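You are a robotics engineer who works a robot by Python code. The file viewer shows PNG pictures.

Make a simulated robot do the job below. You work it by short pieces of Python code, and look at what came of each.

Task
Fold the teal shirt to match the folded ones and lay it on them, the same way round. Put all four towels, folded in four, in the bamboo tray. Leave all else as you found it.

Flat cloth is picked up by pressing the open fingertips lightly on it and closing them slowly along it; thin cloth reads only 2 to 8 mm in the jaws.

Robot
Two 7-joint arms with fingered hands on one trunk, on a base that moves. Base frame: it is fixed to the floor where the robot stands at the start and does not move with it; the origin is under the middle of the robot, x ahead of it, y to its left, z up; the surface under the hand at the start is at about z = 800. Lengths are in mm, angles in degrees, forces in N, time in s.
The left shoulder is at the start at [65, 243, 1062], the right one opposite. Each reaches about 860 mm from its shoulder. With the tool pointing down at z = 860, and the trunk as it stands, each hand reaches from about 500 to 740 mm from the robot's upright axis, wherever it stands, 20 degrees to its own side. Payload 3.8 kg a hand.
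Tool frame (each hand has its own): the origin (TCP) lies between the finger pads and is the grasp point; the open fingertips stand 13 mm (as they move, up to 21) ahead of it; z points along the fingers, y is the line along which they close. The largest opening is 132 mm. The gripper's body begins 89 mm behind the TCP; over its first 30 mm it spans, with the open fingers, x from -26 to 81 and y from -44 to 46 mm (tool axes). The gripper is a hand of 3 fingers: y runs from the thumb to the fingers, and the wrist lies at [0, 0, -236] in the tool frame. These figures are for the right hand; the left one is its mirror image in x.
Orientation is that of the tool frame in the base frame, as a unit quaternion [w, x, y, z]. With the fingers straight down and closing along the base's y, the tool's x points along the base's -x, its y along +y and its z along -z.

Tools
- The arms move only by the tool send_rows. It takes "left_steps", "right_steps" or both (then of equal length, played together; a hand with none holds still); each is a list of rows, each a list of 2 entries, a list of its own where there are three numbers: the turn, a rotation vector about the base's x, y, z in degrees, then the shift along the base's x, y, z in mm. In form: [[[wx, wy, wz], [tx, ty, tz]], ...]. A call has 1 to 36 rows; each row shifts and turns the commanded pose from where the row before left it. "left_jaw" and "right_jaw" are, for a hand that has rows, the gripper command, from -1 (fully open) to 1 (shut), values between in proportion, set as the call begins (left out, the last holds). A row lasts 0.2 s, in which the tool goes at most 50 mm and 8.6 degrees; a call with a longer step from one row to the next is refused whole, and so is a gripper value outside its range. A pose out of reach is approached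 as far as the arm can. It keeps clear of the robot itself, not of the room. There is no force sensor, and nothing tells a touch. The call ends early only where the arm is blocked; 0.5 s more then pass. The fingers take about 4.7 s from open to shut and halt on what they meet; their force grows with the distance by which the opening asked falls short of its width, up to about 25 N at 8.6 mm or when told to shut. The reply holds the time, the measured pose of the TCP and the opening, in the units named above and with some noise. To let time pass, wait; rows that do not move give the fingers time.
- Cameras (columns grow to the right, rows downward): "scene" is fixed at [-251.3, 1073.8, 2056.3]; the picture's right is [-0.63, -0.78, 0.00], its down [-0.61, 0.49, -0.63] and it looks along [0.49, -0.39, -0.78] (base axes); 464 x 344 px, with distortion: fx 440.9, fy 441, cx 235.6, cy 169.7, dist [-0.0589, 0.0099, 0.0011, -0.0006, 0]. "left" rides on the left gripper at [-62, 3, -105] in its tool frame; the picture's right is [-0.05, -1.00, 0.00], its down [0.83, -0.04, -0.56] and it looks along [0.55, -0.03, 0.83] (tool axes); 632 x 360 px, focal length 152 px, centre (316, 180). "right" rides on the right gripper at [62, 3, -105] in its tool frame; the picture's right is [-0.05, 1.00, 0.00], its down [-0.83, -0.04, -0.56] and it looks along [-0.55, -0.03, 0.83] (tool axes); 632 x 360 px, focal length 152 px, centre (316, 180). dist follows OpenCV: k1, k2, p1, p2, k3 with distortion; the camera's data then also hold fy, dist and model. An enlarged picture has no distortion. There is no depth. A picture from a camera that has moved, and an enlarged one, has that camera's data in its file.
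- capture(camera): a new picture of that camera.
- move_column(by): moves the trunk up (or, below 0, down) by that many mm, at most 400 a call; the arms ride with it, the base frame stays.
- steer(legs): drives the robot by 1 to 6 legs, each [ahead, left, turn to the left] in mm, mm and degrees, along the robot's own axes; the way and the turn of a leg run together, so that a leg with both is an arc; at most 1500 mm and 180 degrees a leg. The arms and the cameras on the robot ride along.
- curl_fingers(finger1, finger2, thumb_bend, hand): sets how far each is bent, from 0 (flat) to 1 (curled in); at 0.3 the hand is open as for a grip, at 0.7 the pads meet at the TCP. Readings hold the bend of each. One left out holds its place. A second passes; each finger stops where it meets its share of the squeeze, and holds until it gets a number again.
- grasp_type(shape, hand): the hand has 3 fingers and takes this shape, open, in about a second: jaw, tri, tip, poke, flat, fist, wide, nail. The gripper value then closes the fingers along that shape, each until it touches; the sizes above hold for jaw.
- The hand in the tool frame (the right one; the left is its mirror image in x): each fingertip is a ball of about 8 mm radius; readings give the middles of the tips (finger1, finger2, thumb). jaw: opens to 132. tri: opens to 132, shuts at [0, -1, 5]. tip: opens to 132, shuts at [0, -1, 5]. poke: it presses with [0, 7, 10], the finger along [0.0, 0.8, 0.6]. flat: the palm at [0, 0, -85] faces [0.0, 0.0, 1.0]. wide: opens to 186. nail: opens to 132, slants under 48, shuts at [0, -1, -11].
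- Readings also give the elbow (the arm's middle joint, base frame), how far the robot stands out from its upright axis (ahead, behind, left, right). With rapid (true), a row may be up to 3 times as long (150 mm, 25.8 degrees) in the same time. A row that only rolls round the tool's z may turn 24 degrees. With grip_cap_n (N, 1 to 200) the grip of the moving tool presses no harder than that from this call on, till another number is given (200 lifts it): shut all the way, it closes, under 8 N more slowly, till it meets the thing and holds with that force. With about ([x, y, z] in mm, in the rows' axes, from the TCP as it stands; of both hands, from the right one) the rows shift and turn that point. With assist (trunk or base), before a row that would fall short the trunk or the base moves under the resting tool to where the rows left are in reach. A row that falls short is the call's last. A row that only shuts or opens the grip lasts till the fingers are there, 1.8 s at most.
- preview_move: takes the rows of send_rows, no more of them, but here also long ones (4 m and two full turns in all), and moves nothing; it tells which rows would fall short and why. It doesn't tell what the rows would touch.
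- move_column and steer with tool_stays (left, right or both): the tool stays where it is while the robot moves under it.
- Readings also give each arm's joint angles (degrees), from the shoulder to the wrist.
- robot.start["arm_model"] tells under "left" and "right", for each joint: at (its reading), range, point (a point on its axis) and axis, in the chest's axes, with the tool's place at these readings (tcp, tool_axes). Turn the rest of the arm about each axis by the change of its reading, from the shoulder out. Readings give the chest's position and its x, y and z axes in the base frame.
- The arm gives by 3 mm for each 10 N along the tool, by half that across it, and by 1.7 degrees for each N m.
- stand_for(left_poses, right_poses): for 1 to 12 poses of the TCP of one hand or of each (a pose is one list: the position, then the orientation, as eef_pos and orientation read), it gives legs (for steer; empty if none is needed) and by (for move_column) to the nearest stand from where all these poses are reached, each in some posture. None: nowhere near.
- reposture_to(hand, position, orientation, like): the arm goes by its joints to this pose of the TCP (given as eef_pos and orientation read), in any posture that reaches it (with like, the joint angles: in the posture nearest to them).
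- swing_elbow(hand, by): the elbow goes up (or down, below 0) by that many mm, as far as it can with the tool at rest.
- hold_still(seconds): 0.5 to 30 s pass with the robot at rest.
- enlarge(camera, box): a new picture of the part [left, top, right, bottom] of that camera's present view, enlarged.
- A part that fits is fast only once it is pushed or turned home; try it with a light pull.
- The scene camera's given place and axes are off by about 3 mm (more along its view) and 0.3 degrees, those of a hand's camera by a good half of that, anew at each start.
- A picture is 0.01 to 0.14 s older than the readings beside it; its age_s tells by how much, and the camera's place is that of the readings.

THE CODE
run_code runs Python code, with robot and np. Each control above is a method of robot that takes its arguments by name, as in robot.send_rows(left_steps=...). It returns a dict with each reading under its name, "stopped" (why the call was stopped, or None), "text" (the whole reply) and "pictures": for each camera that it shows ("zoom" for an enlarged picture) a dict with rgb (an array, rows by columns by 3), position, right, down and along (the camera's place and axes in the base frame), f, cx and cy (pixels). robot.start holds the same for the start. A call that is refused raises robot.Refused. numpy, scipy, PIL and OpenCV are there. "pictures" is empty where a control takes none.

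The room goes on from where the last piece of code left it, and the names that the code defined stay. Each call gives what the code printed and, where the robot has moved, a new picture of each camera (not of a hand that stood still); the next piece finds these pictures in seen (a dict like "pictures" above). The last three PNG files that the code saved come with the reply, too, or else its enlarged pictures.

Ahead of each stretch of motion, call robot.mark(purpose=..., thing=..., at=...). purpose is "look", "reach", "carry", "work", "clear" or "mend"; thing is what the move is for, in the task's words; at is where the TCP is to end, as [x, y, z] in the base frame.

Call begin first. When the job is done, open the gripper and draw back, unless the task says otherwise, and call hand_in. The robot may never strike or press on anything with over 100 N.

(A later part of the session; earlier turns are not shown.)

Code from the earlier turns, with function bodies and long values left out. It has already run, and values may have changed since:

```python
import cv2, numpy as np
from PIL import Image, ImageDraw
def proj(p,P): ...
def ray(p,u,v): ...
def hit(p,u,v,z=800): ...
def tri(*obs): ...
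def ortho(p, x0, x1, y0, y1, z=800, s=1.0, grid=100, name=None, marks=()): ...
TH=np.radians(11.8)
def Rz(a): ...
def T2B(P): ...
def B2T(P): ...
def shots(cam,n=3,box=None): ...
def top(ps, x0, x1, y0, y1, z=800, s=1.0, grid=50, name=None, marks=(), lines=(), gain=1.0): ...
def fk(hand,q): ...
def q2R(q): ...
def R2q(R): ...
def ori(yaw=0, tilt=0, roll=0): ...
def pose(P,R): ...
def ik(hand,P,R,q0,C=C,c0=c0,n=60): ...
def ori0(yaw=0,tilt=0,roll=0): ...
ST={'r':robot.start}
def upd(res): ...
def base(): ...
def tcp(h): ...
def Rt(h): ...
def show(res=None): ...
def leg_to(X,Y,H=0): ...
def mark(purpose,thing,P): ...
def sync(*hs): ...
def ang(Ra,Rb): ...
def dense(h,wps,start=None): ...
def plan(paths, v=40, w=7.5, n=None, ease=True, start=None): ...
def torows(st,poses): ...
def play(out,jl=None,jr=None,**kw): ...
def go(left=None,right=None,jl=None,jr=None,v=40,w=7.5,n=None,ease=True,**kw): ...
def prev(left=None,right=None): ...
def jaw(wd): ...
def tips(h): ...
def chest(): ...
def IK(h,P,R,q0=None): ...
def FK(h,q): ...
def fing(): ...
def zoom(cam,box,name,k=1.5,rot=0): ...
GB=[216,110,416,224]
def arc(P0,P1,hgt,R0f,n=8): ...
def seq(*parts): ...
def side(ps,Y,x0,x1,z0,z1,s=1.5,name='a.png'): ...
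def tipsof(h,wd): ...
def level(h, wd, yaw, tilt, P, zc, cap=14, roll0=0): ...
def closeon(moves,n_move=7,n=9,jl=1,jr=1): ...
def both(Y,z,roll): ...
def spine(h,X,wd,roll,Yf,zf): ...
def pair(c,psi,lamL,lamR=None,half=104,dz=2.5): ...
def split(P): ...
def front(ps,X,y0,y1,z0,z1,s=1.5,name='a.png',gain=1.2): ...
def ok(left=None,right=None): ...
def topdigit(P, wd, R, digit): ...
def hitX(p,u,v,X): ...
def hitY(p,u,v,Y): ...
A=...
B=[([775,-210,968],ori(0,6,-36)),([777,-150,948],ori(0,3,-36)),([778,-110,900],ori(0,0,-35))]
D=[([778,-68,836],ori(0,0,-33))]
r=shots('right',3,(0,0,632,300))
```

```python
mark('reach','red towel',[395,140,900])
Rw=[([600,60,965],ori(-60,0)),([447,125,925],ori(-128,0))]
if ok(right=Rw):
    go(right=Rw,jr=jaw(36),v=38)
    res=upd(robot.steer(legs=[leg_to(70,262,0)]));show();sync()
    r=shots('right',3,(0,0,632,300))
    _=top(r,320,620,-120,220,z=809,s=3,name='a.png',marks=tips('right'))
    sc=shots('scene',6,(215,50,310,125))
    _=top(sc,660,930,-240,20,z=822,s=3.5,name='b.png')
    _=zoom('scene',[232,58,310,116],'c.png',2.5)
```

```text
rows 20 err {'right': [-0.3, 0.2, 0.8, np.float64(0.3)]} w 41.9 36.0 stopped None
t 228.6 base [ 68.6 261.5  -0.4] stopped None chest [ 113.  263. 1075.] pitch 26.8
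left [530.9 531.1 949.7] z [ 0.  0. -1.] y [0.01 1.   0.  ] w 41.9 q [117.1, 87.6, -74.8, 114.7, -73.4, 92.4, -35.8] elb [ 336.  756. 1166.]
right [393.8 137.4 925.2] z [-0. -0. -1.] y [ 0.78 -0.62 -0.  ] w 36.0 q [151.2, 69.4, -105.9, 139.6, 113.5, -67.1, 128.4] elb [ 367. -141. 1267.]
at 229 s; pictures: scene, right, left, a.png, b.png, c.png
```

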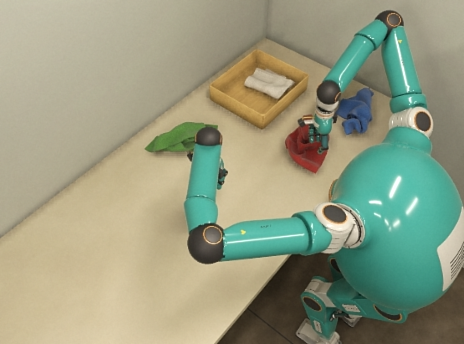

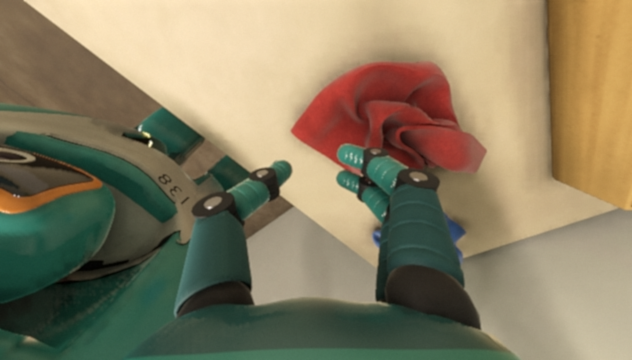

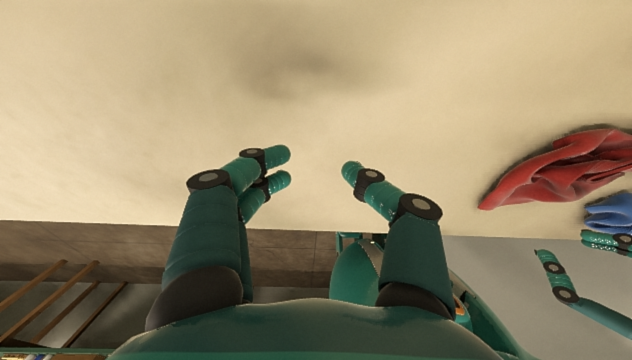

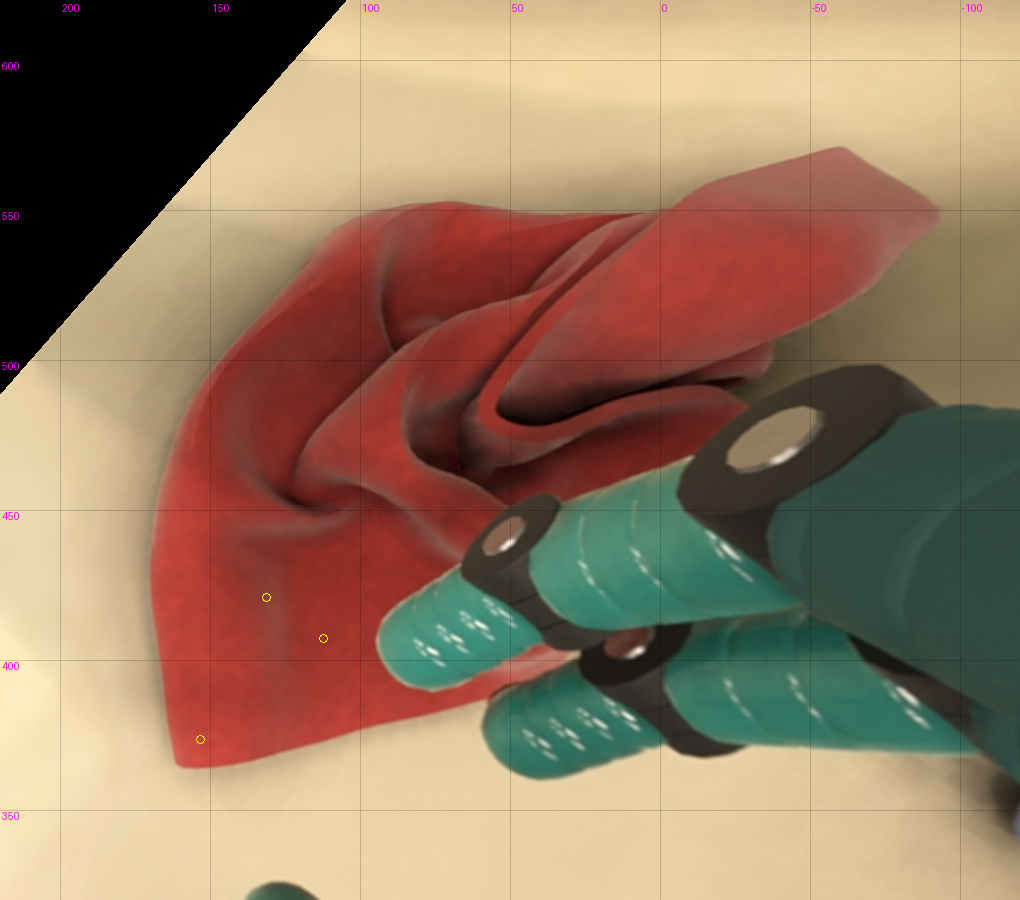

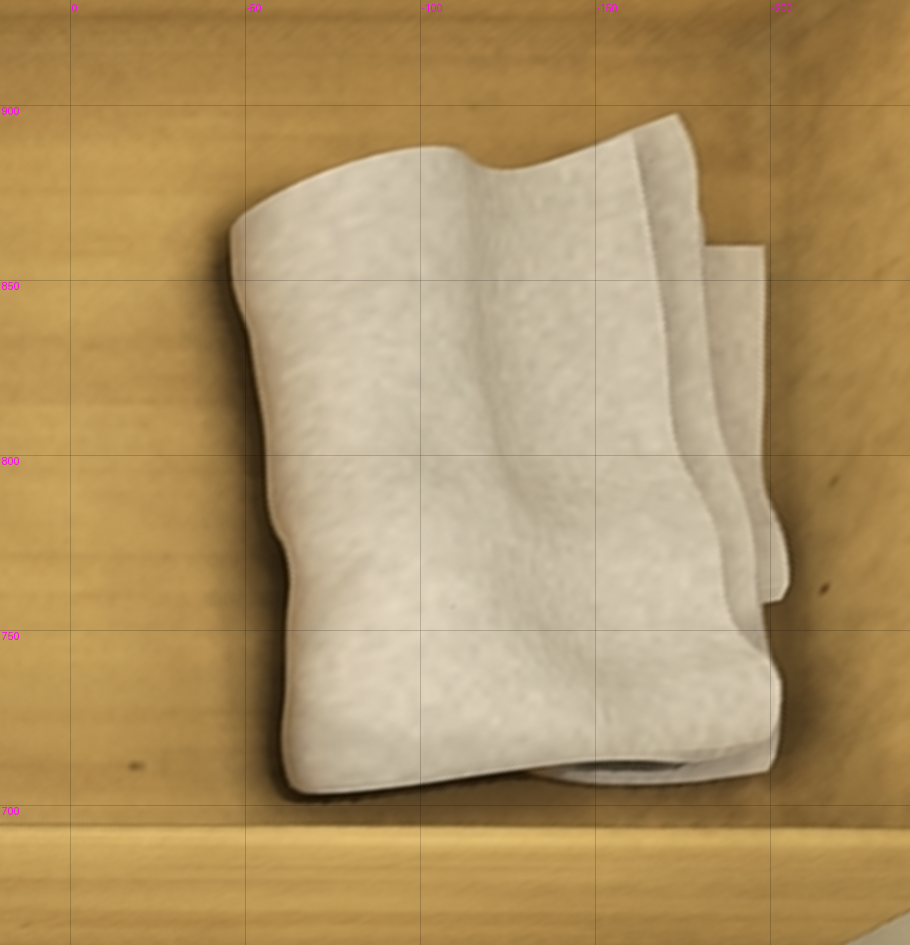

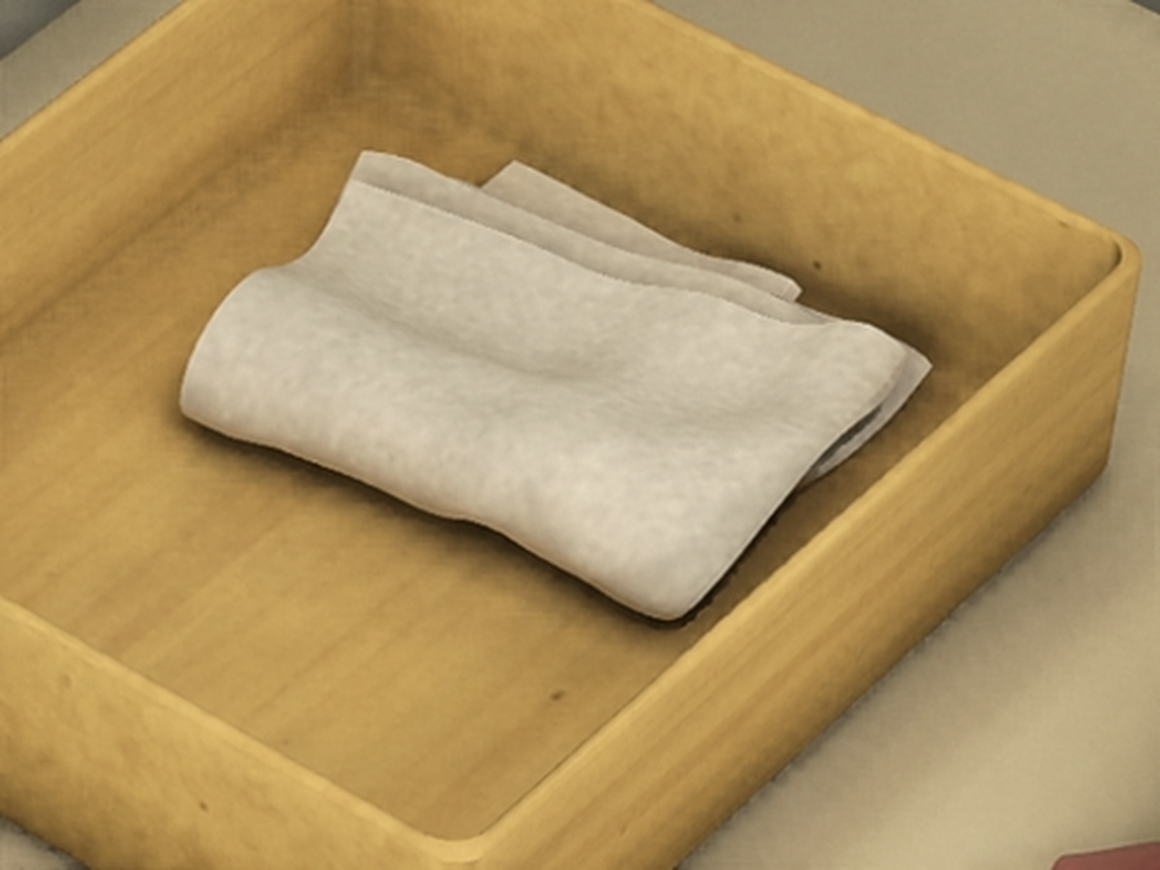

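```python
mark('reach','red towel',[393,142,818])
RR=ori(-124,0)
Rw=[([393,142,840],RR),([393,142,818],RR)]
if ok(right=Rw):
    go(right=Rw,n=8);fing()
    _=zoom('right',GB,'a.png')
```

```text
rows 8 err {'right': [-0.7, 0.6, 2.2, np.float64(0.3)]} w 41.9 36.3 stopped None
left [[-11.9, 28.0, 4.6], [12.1, 28.7, 4.4], [0.4, -30.8, 4.4]] [0.58, 0.58, 0.57] tipz [945.7 945.9 945.7]
right [[12.0, 25.1, 4.4], [-11.5, 25.9, 4.7], [-0.2, -25.8, 4.1]] [0.59, 0.59, 0.59] tipz [815.8 815.4 816.2]
at 231 s; pictures: scene, right, a.png
```

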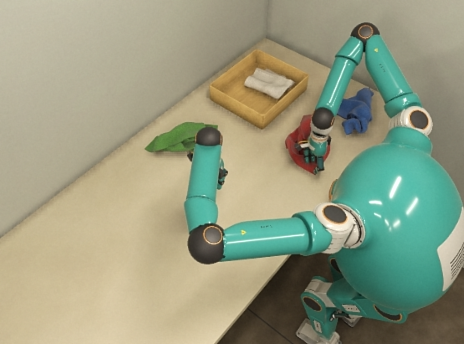

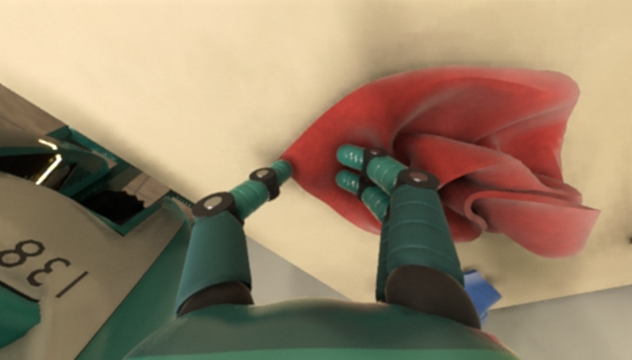

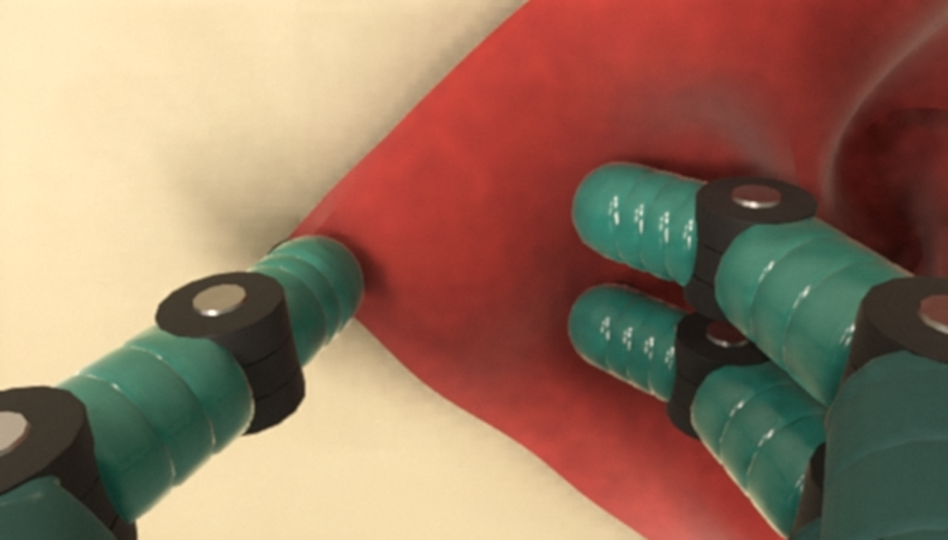

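```python
closeon({'right':([399,138,817.6],RR)},n_move=5,n=8);fing()
_=zoom('right',GB,'a.png')
mark('work','red towel',[610,250,1255])
Rw=[([405,140,860],RR),([470,160,1000],ori(-105,12)),([560,210,1160],ori(-85,35)),([610,250,1255],ori(-70,52))]
if ok(right=Rw):
    go(right=Rw[:1],n=4);fing()
    f=np.array(ST['r']['right_fingertips']);sep=max(f[0,1],f[1,1])-f[2,1];print('sep',sep)
    if sep>8:
        go(right=Rw[1:],v=36);fing();show()
        _=zoom('scene',[190,20,370,180],'b.png',2)
```

```text
rows 8 err {'right': [-1.1, 1.2, 2.5, np.float64(0.2)]} w 41.9 1.6 stopped None
left [[-11.9, 28.0, 4.6], [12.1, 28.7, 4.4], [0.4, -30.8, 4.4]] [0.58, 0.58, 0.57] tipz [945.4 945.6 945.4]
right [[12.1, 8.3, 4.4], [-12.1, 7.5, 6.5], [-0.1, -10.1, 3.6]] [0.7, 0.69, 0.7] tipz [815.7 813.6 816.5]
rows 4 err {'right': [-1.1, 0.1, -0.1, np.float64(0.3)]} w 41.9 1.2 stopped None
left [[-11.9, 28.0, 4.6], [12.1, 28.7, 4.4], [0.4, -30.8, 4.4]] [0.58, 0.58, 0.57] tipz [945.6 945.8 945.6]
right [[12.3, 7.9, 3.4], [-12.1, 7.5, 6.5], [-0.1, -8.8, 4.0]] [0.71, 0.69, 0.7] tipz [856.4 853.4 855.9]
sep 16.700000000000003
rows 15 err {'right': [-0.7, 0.4, 0.4, np.float64(0.1)]} w 41.9 0.3 stopped None
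left [[-11.9, 28.0, 4.6], [12.1, 28.7, 4.4], [0.4, -30.8, 4.4]] [0.58, 0.58, 0.57] tipz [945.3 945.5 945.3]
right [[11.3, 7.4, 3.8], [-11.6, 8.8, 6.5], [0.3, -7.7, 3.8]] [0.7, 0.69, 0.71] tipz [1255.5 1261.  1247.3]
t 237.6 base [ 68.3 261.6  -0.4] stopped None chest [ 113.  263. 1074.] pitch 26.8
left [529.9 531.4 949.8] z [ 0.  0. -1.] y [0.01 1.   0.  ] w 41.9 q [117.2, 87.6, -74.8, 114.7, -73.4, 92.5, -35.8] elb [ 335.  756. 1166.]
right [ 609.3  250.4 1255.4] z [ 0.79  0.   -0.62] y [0.58 0.34 0.74] w 0.3 q [157.2, 49.7, -76.4, 94.9, 82.1, -94.7, 57.3] elb [ 381.  -34. 1315.]
at 238 s; pictures: scene, right, a.png, b.png
```

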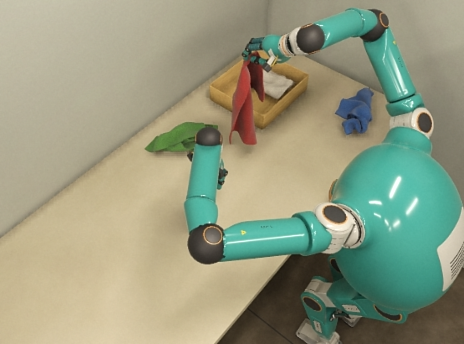

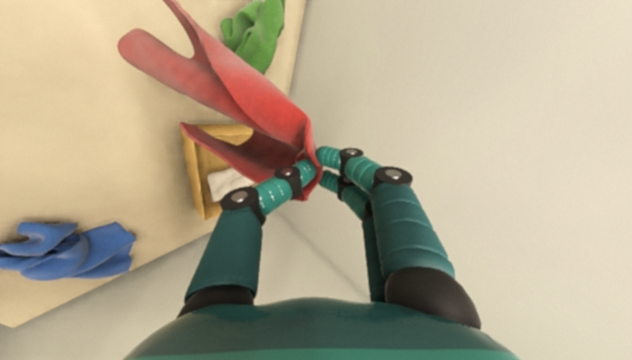

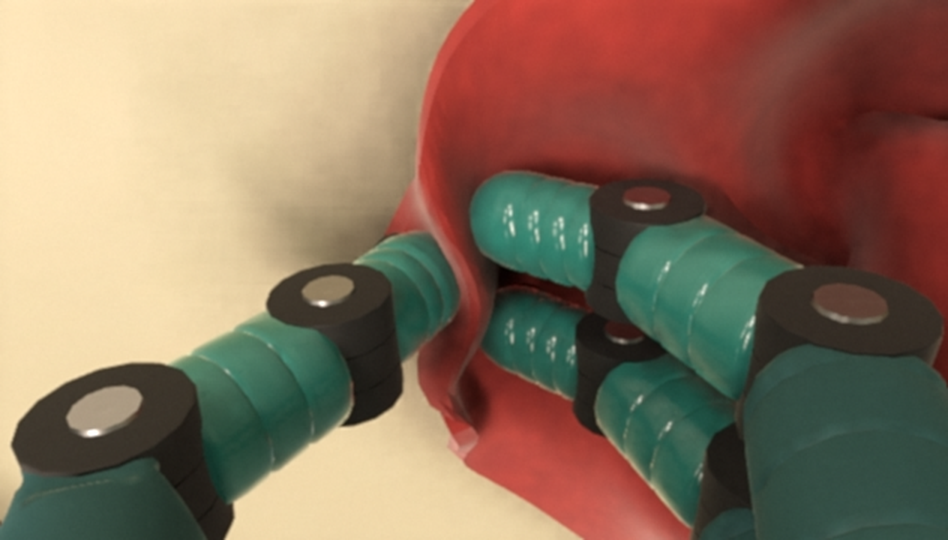

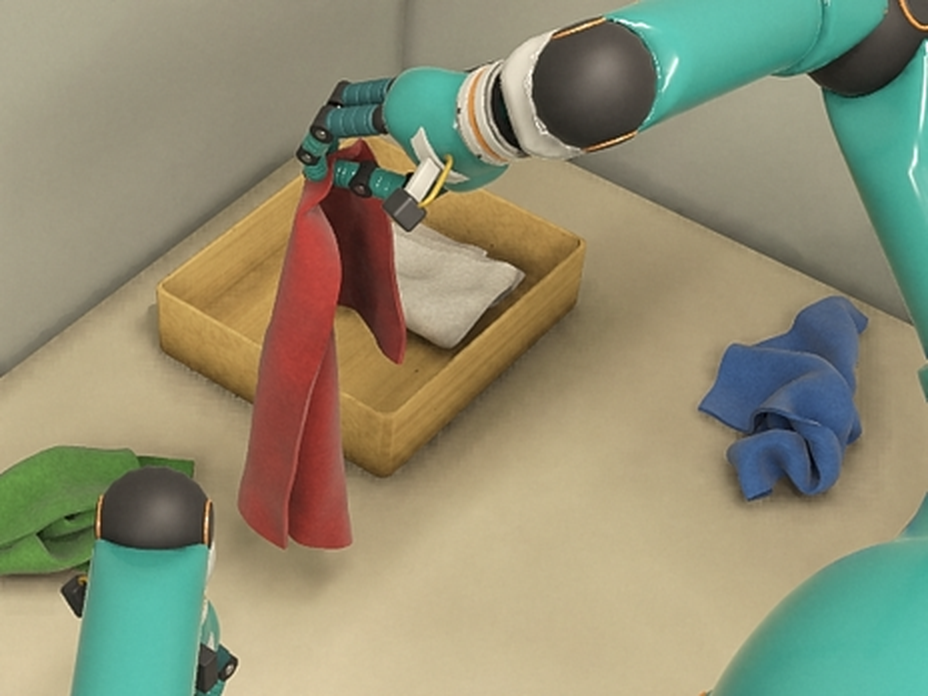

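```python
pS=zoom('scene',[220,50,300,150],'a.png',2)
pR=zoom('right',[100,0,340,200],'b.png',2)
print(pS['rgb'].shape,pR['rgb'].shape)
```

```text
(348, 464, 3) (360, 632, 3)
at 243 s; pictures: a.png, b.png
```

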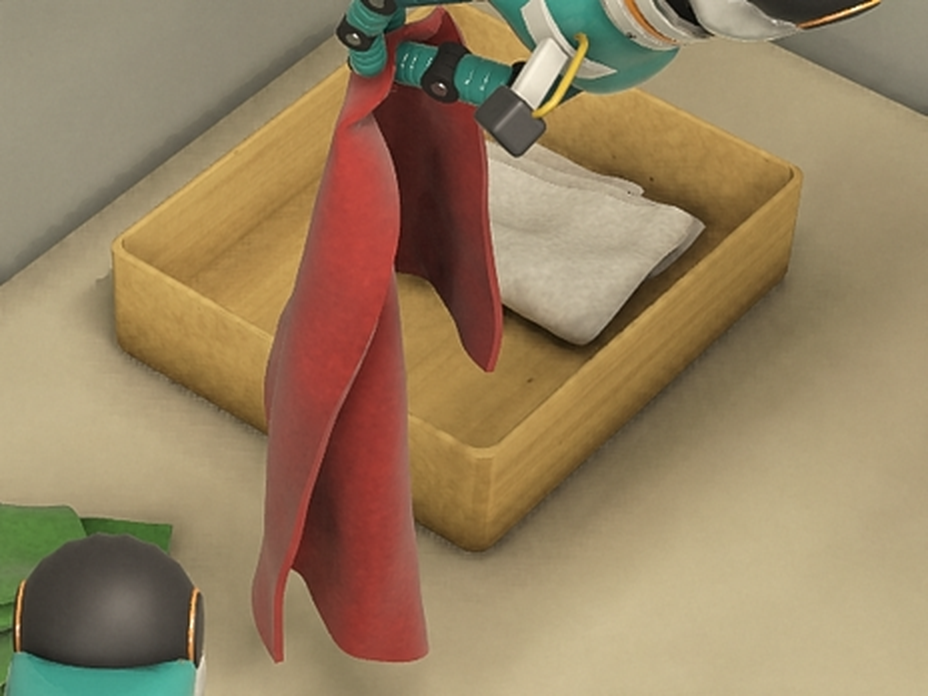

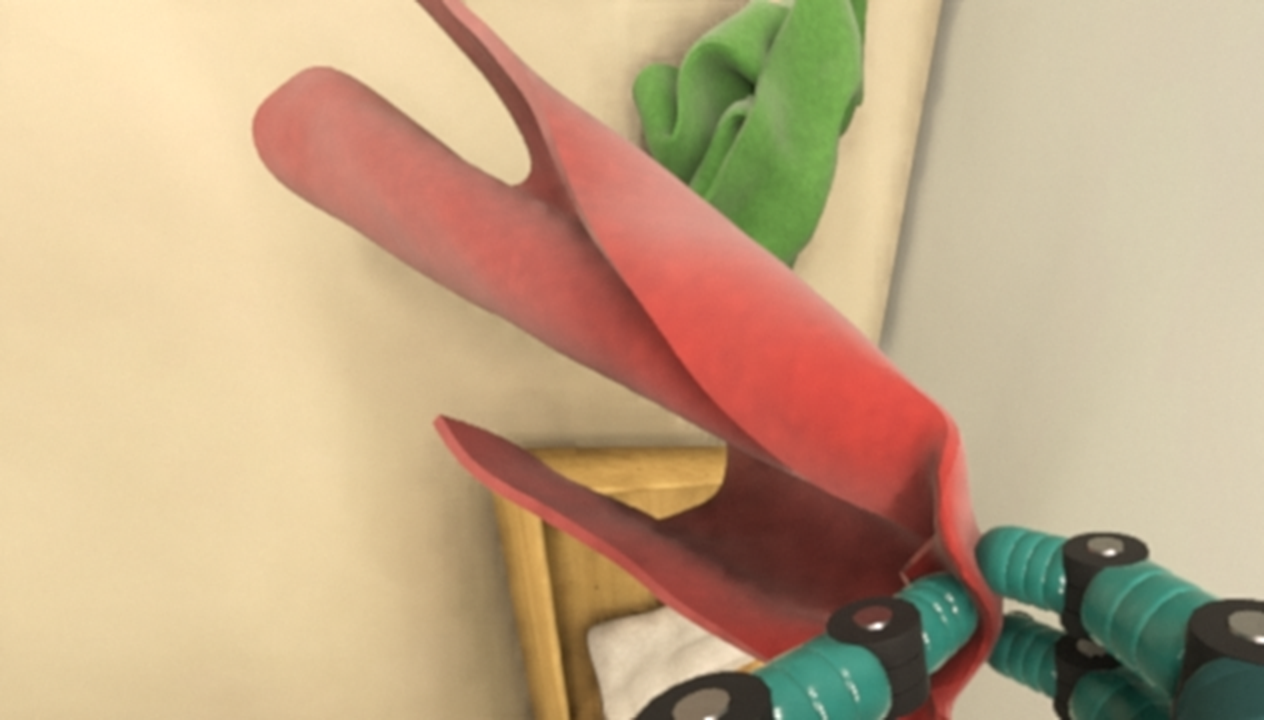

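```python
def T3(*obs):
    X,e=tri(*obs);return B2T(X).round(1),np.round(e,1)
A_,e=T3((pS,490/2,370/2),(pR,438/2,420/2));print('A',A_,e,np.linalg.norm(A_-tcp('right')))
A2,e=T3((pS,420/2,275/2),(pR,662/2,518/2));print('edge of A, inner',A2,e)
A3,e=T3((pS,292/2,570/2),(pR,520/2,186/2));print('notch',A3,e)
print('tips',tips('right').round(0),[ (proj(pS,T2B(t))*2).round(0) for t in tips('right')])
for X in(560,580,600,620): P=hitX(pS,139,330,X);print('B',P.round(0),np.linalg.norm(P-tcp('right')).round(0),(proj(pR,T2B(P))*2).round(0))
for X in(580,600,620): P=hitX(pS,200,330,X);print('bottom',P.round(0),np.linalg.norm(P-tcp('right')).round(0),(proj(pR,T2B(P))*2).round(0))
```

```text
A [ 562.5  235.4 1097.2] [2.8 2.8] 165.651905587437
edge of A, inner [ 635.2  189.3 1080.9] [5.5 5.5]
notch [639.6 285.  951.9] [3.1 3.1]
tips [[ 614.  264. 1255.]
 [ 622.  243. 1261.]
 [ 608.  248. 1247.]] [array([377.,  73.]), array([394.,  31.]), array([411.,  77.])]
B [ 560.  397. 1038.] 266.0 [  76. -718.]
B [ 580.  373. 1004.] 281.0 [ 270. -310.]
B [600. 348. 969.] 303.0 [371. -98.]
B [620. 324. 934.] 330.0 [433.  33.]
bottom [580. 277. 922.] 336.0 [313. 141.]
bottom [600. 250. 884.] 371.0 [375. 219.]
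bottom [620. 222. 847.] 410.0 [418. 275.]
at 243 s; pictures: none, as the robot has not moved
```

```python
def unit(v): v=np.array(v,float);return v/np.linalg.norm(v)
def frame(z,y):
    z=unit(z);y=unit(np.array(y)-np.dot(y,z)*z);return Rz(TH)@np.array([np.cross(y,z),y,z]).T
Bc=np.array([592,358,983.]);up=unit(tcp('right')-Bc);bd=unit([0.65,-0.71,-0.28]);nr=unit(np.cross(up,bd))
G=Bc+22*up+17*bd
for sg,yawf in((1,-90),(-1,90)):
    R=frame(bd,sg*nr);q=None
    W=[(G-90*bd,R),(G,R),([620,470,1080],ori(yawf,40)),([690,470,1040],ori(yawf,35)),([470,470,910],ori(yawf,0)),([600,470,830],ori(yawf,-28))]
    print(sg,round(ang(Rt('left'),R)),ok(left=W))
    for P,RR_ in W:
        q,e=IK('left',P,RR_,q);print('   ',q.round(0),round(e,1),FK('left',q)[2][3].round(0))
```

```text
1 92 True
    [  69.  109.  -43.  144. -160.   12.  -20.] 0.4 [ 223.  805. 1159.]
    [  79.   84.  -50.  135. -146.   28.  -43.] 0.0 [ 326.  777. 1070.]
    [ 127.   83.  -67.  122.  -99.   86. -111.] 0.1 [ 349.  736. 1194.]
    [ 122.   76.  -71.  106. -101.   81. -120.] 0.4 [ 386.  710. 1177.]
    [ 114.   83.  -73.  130.  -76.   87. -107.] 0.3 [ 355.  746. 1153.]
    [ 108.   53.  -82.   66.  -68.  104. -142.] 0.5 [ 458.  625. 1080.]
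left hand would fall short: row 3, 6 (row 3: joint 2 at its end (1 is at the shoulder); short by 102.0 mm and 46.0 degrees; another posture of the arm reaches the last pose; with assist the robot looks for a place from which the rows are in reach)
left fingertips at the last pose, as now bent (base frame): [[462.0, 589.0, 839.0], [466.0, 565.0, 839.0], [515.0, 588.0, 813.0]]
-1 134 False
    [ 69. 109. -43. 144.  20. -12. -20.] 0.4 [ 223.  805. 1159.]
    [ 79.  84. -50. 135.  34. -28. -43.] 0.0 [ 326.  777. 1071.]
    [ 127.   83.  -68.  122.   81.  -86. -111.] 0.1 [ 348.  736. 1195.]
    [ 123.   76.  -72.  106.   79.  -81. -120.] 0.4 [ 385.  710. 1177.]
    [ 114.   83.  -73.  130.  104.  -87. -107.] 0.3 [ 355.  746. 1154.]
    [ 108.   53.  -82.   66.  112. -104. -142.] 0.5 [ 458.  625. 1081.]
at 244 s; pictures: scene
```

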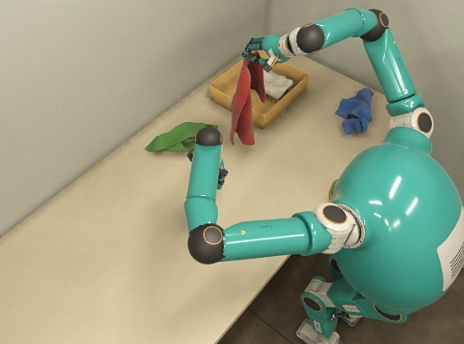

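```python
show()
print(Bc, up, bd, nr, G)
```

```text
t 237.6 base [ 68.3 261.6  -0.4] stopped None chest [ 113.  263. 1074.] pitch 26.8
left [529.9 531.4 949.8] z [ 0.  0. -1.] y [0.01 1.   0.  ] w 41.9 q [117.2, 87.6, -74.8, 114.7, -73.4, 92.5, -35.8] elb [ 335.  756. 1166.]
right [ 609.3  250.4 1255.4] z [ 0.79  0.   -0.62] y [0.58 0.34 0.74] w 0.3 q [157.2, 49.7, -76.4, 94.9, 82.1, -94.7, 57.3] elb [ 381.  -34. 1315.]
[592. 358. 983.] [ 0.05889962 -0.3667581   0.92844996] [ 0.64838107 -0.70823163 -0.27930261] [0.76056154 0.61890193 0.19623083] [604.31826982 337.89138419 998.67775474]
at 244 s; pictures: none, as the robot has not moved
```

```python
ps=robot.capture(camera='scene')['pictures']['scene']
uv=proj(ps,T2B(np.array([[609,250,1255],[592,358,983],[562,235,1097],[600,280,890]],float)));print(uv)
c=uv.mean(0)
pz=zoom('scene',[c[0]-65,c[1]-48,c[0]+65,c[1]+48],'a.png',2)
pl=robot.capture(camera='left')['pictures']['left'];Image.fromarray(pl['rgb']).resize((1264,720)).save('b.png')
Image.fromarray(ps['rgb']).resize((1160,860),Image.LANCZOS).save('c.png')
```

```text
[[251.8026081   58.87448836]
 [233.29854665 144.73095266]
 [264.95664448 102.97170725]
 [245.69444246 148.60838911]]
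at 244 s; pictures: a.png, b.png, c.png
```

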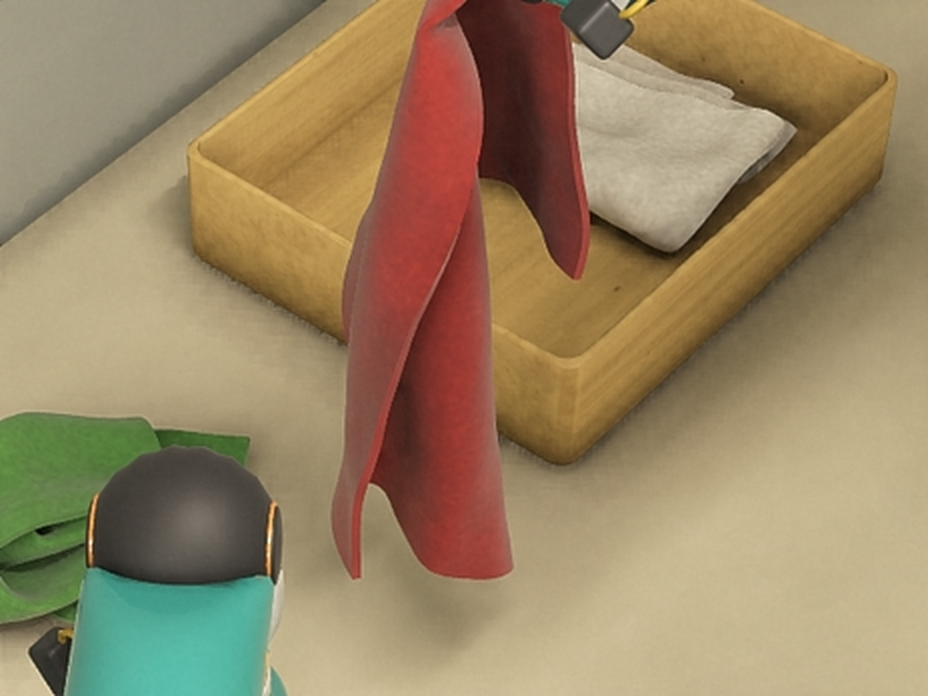

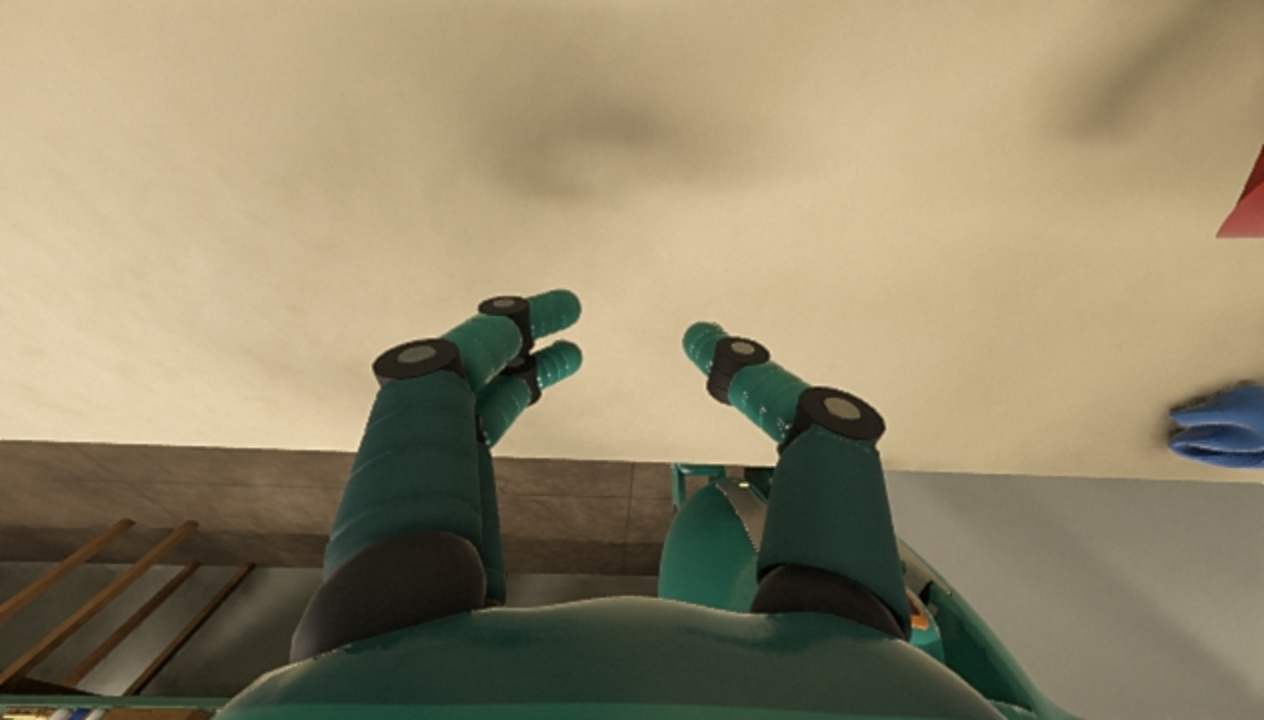

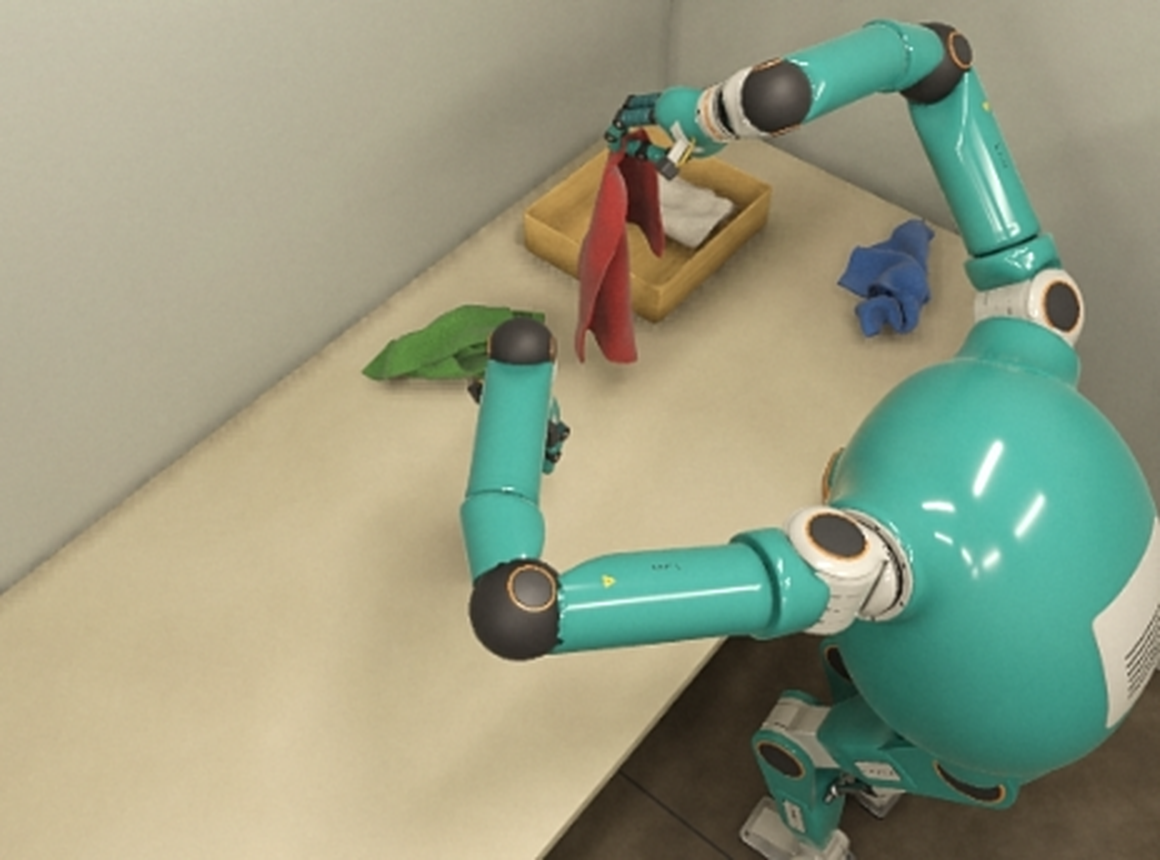

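```python
RG=frame(bd,nr)
Pp=G-95*bd
print(Pp)
if ok(left=[(Pp,RG)]):
    mark('reach','red towel, second corner',G)
    go(left=[(Pp,RG)],jl=jaw(60),v=35)
show()
pl=robot.capture(camera='left')['pictures']['left'];Image.fromarray(pl['rgb']).resize((1264,720),Image.LANCZOS).save('b.png')
pz=zoom('scene',[200,105,280,165],'a.png',2)
uv=proj(pl,T2B(Bc));print(uv)
plz=zoom('left',[uv[0]-90,uv[1]-60,uv[0]+90,uv[1]+42],'c.png',1.5)
```

```text
[ 542.72206831  405.17338891 1025.21150308]
rows 15 err {'left': [-0.8, -1.0, -0.1, np.float64(0.3)]} w 60.1 0.3 stopped None
t 247.7 base [ 68.3 261.6  -0.4] stopped None chest [ 112.  263. 1075.] pitch 26.7
left [ 541.9  404.2 1025.1] z [ 0.65 -0.71 -0.28] y [0.76 0.62 0.2 ] w 60.1 q [48.4, 110.3, -22.1, 143.5, -162.1, 11.1, -16.4] elb [ 216.  804. 1165.]
right [ 609.1  250.2 1255.3] z [ 0.79 -0.   -0.62] y [0.58 0.34 0.74] w 0.3 q [157.2, 49.8, -76.6, 95.1, 82.2, -94.4, 57.6] elb [ 381.  -34. 1316.]
[313.57085134 155.28895077]
at 248 s; pictures: scene, left, b.png, a.png, c.png
```

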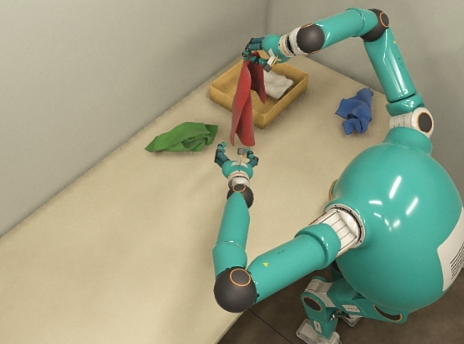

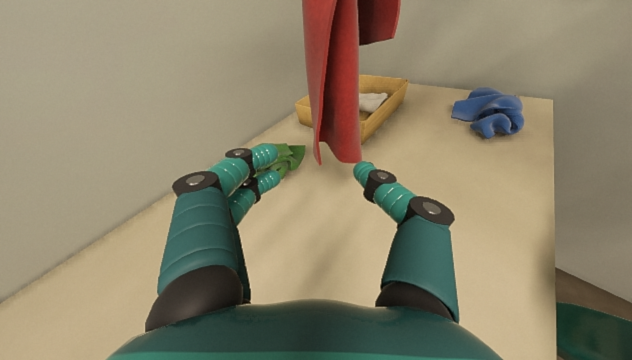

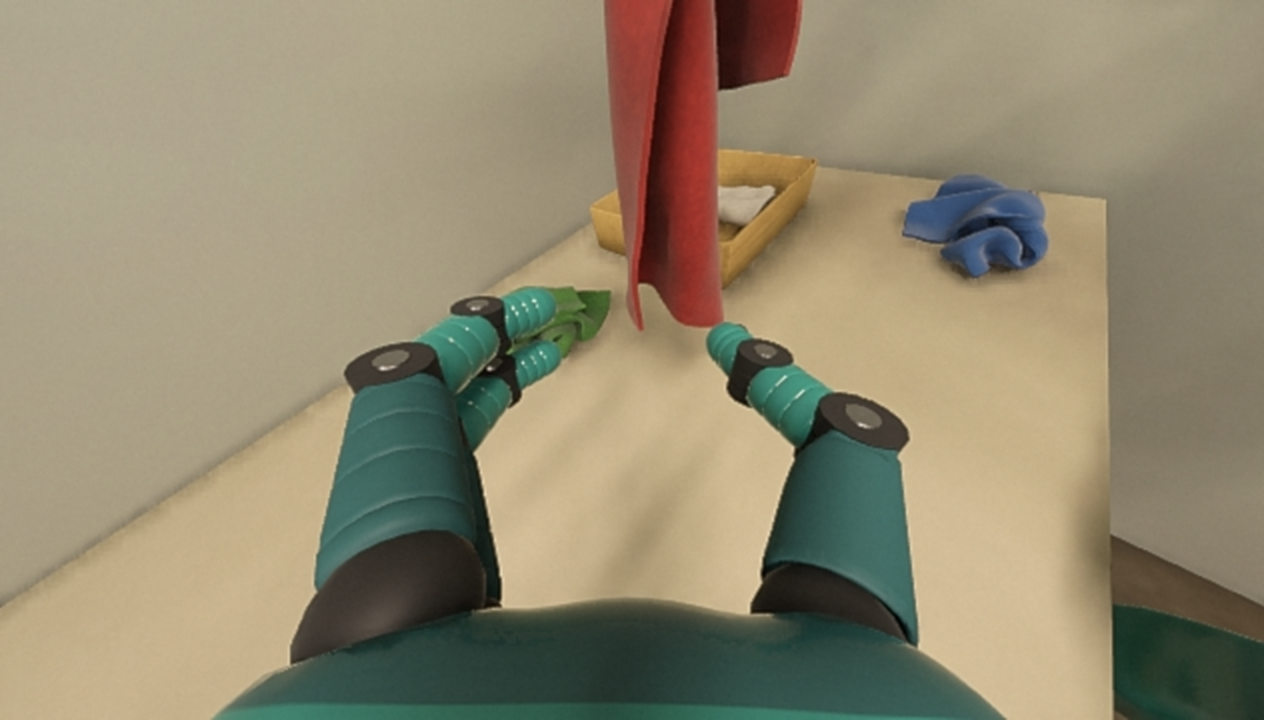

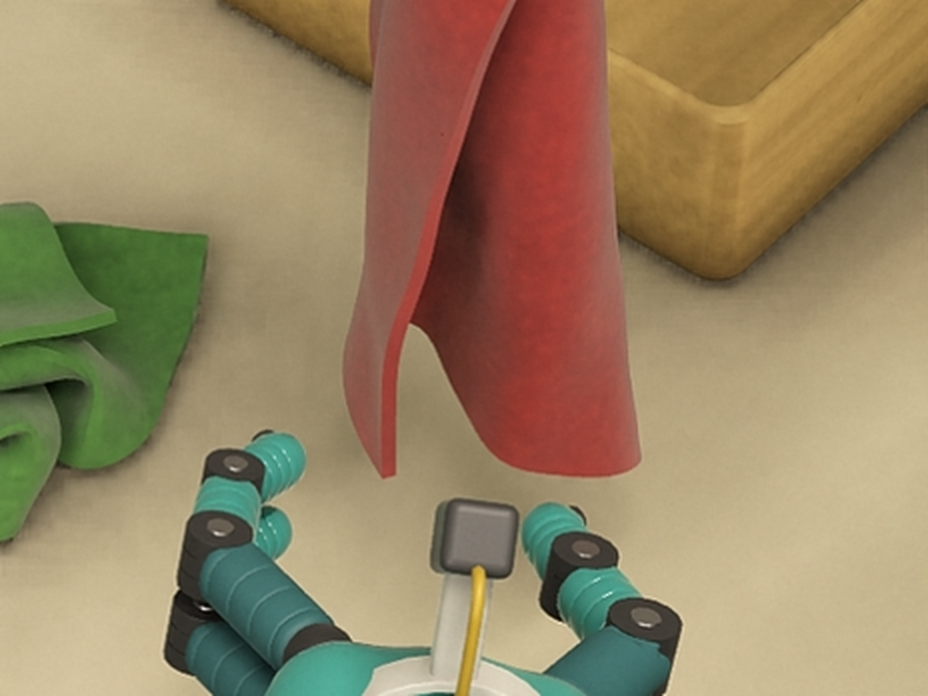

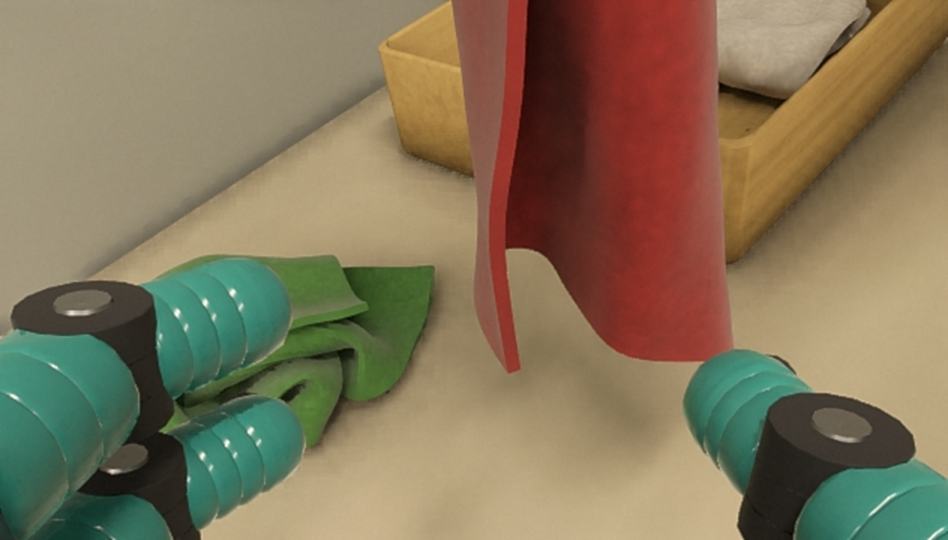

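```python
B1,e=T3((pz,390/2,476/2),(plz,513/1.5,372/1.5));print(B1,e)
print(ray(pz,195,238),ray(plz,342,248))
# other features: bottom bulge right end, inner notch
print(T3((pz,640/2,465/2),(plz,733/1.5,355/1.5)))
print(T3((pz,412/2,323/2),(plz,515/1.5,247/1.5)))
# edge points by epipolar search
E_l=np.array([[513,372],[503,320],[497,270],[500,220],[507,160],[515,90],[518,10]])/1.5
E_s=np.array([[390,476],[389,420],[391,365],[402,320],[425,255],[445,190],[470,110],[495,40],[515,0]])/2
from scipy.interpolate import interp1d
ss=interp1d(np.arange(len(E_s)),E_s,axis=0)(np.linspace(0,len(E_s)-1,200))
for u,v in E_l:
    r=[T3((pz,a,b),(plz,u,v)) for a,b in ss]
    k=np.argmin([np.max(x[1]) for x in r]);print(r[k],ss[k]*2)
print('B rel tool',(Rz(-TH)@Rt('left')).T@(B1-tcp('left')))
```

```text
[636.6 304.3 896.5] [2. 2.]
[ 0.52203302 -0.41604741 -0.74457107] [ 0.60304772 -0.37929186 -0.70176287]
(array([573.9, 256.6, 900.7]), array([4.5, 4.5]))
(array([656.2, 271.2, 925. ]), array([2.3, 2.3]))
(array([636.6, 304.3, 896.5]), array([2., 2.])) [390. 476.]
(array([620. , 322.5, 942.3]), array([0.1, 0.1])) [389.35678392 439.9798995 ]
(array([624.1, 317.1, 957.1]), array([0., 0.])) [390.13567839 388.76884422]
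(array([629.1, 307.4, 967.7]), array([0.1, 0.1])) [397.74371859 337.4120603 ]
(array([627. , 302.7, 986.2]), array([0.1, 0.1])) [413.44221106 287.66331658]
(array([ 624.4,  298.1, 1005.7]), array([0., 0.])) [431.03015075 235.40201005]
(array([ 617.8,  300.5, 1028.7]), array([0., 0.])) [443.89447236 193.59296482]
B rel tool [ 83.25339766 -14.93024524 168.32691847]
at 248 s; pictures: none, as the robot has not moved
```

```python
def camat(h,P,R):
    s=-1 if h=='left' else 1
    pos=np.array([62*s,3,-105.])
    if h=='left': r,d,a=[-0.05,-1,0],[0.83,-0.04,-0.56],[0.55,-0.03,0.83]
    else: r,d,a=[-0.05,1,0],[-0.83,-0.04,-0.56],[-0.55,-0.03,0.83]
    return dict(position=T2B(P)+R@pos,right=R@unit(r),down=R@unit(d),along=R@unit(a),f=152,cx=316,cy=180)
# better: carry over the exact mount from the present picture
def recam(p,h,P,R):
    R0=Rt(h);P0=T2B(tcp(h));q=dict(p)
    q['position']=T2B(P)+R@R0.T@(np.array(p['position'])-P0)
    for k in('right','down','along'):q[k]=R@R0.T@np.array(p[k])
    return q
pold=recam(pl,'left',np.array([529.9,531.4,949.8]),ori(-0.4,0))
print(T3((pz,390/2,476/2),(pold,608,118)))
print(T3((plz,513/1.5,372/1.5),(pold,608,118)))
pr=robot.capture(camera='right')['pictures']['right'];Image.fromarray(pr['rgb']).resize((1264,720),Image.LANCZOS).save('b.png')
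print(proj(pr,T2B(np.array([[592,358,983],[620,322,942],[636,304,896]],float)))*2)
```

```text
(array([586.3, 359.2, 967.2]), array([10.1, 10.1]))
(array([582.3, 357.8, 962.5]), array([5., 5.]))
[[276.47881573 -93.30542242]
 [334.70046055  24.5642514 ]
 [344.43222336  59.16694249]]
at 248 s; pictures: b.png
```

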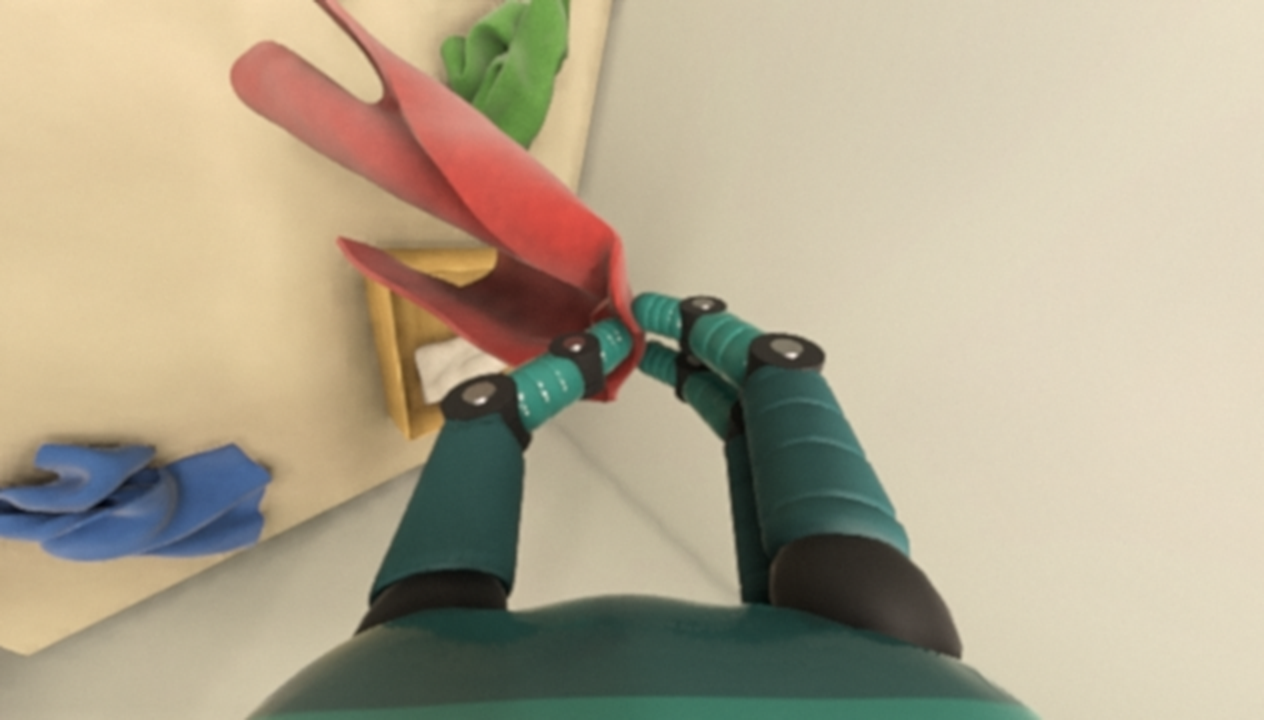

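```python
Bc=B2T(hit(plz,513/1.5,372/1.5,960));print(Bc)
G=Bc+22*up+17*bd;print(G)
Pp=G-48*bd
if ok(left=[(Pp,RG)]):
    go(left=[(Pp,RG)],v=22)
plz1=plz
pl2=robot.capture(camera='left')['pictures']['left']
uv=proj(pl2,T2B(Bc));print(uv)
plz=zoom('left',[uv[0]-90,uv[1]-70,uv[0]+90,uv[1]+32],'c.png',1.5)
print(proj(plz,T2B(Bc))*1.5)
pz=zoom('scene',[200,105,280,165],'a.png',2)
```

```text
[589.57936743 351.3893034  960.        ]
[601.89763725 331.28068759 975.67775474]
rows 5 err {'left': [-1.1, 0.2, -0.4, np.float64(0.2)]} w 60.1 0.3 stopped None
[313.60749393 173.53573521]
[477.1492057  372.90416331]
at 249 s; pictures: scene, left, c.png, a.png
```

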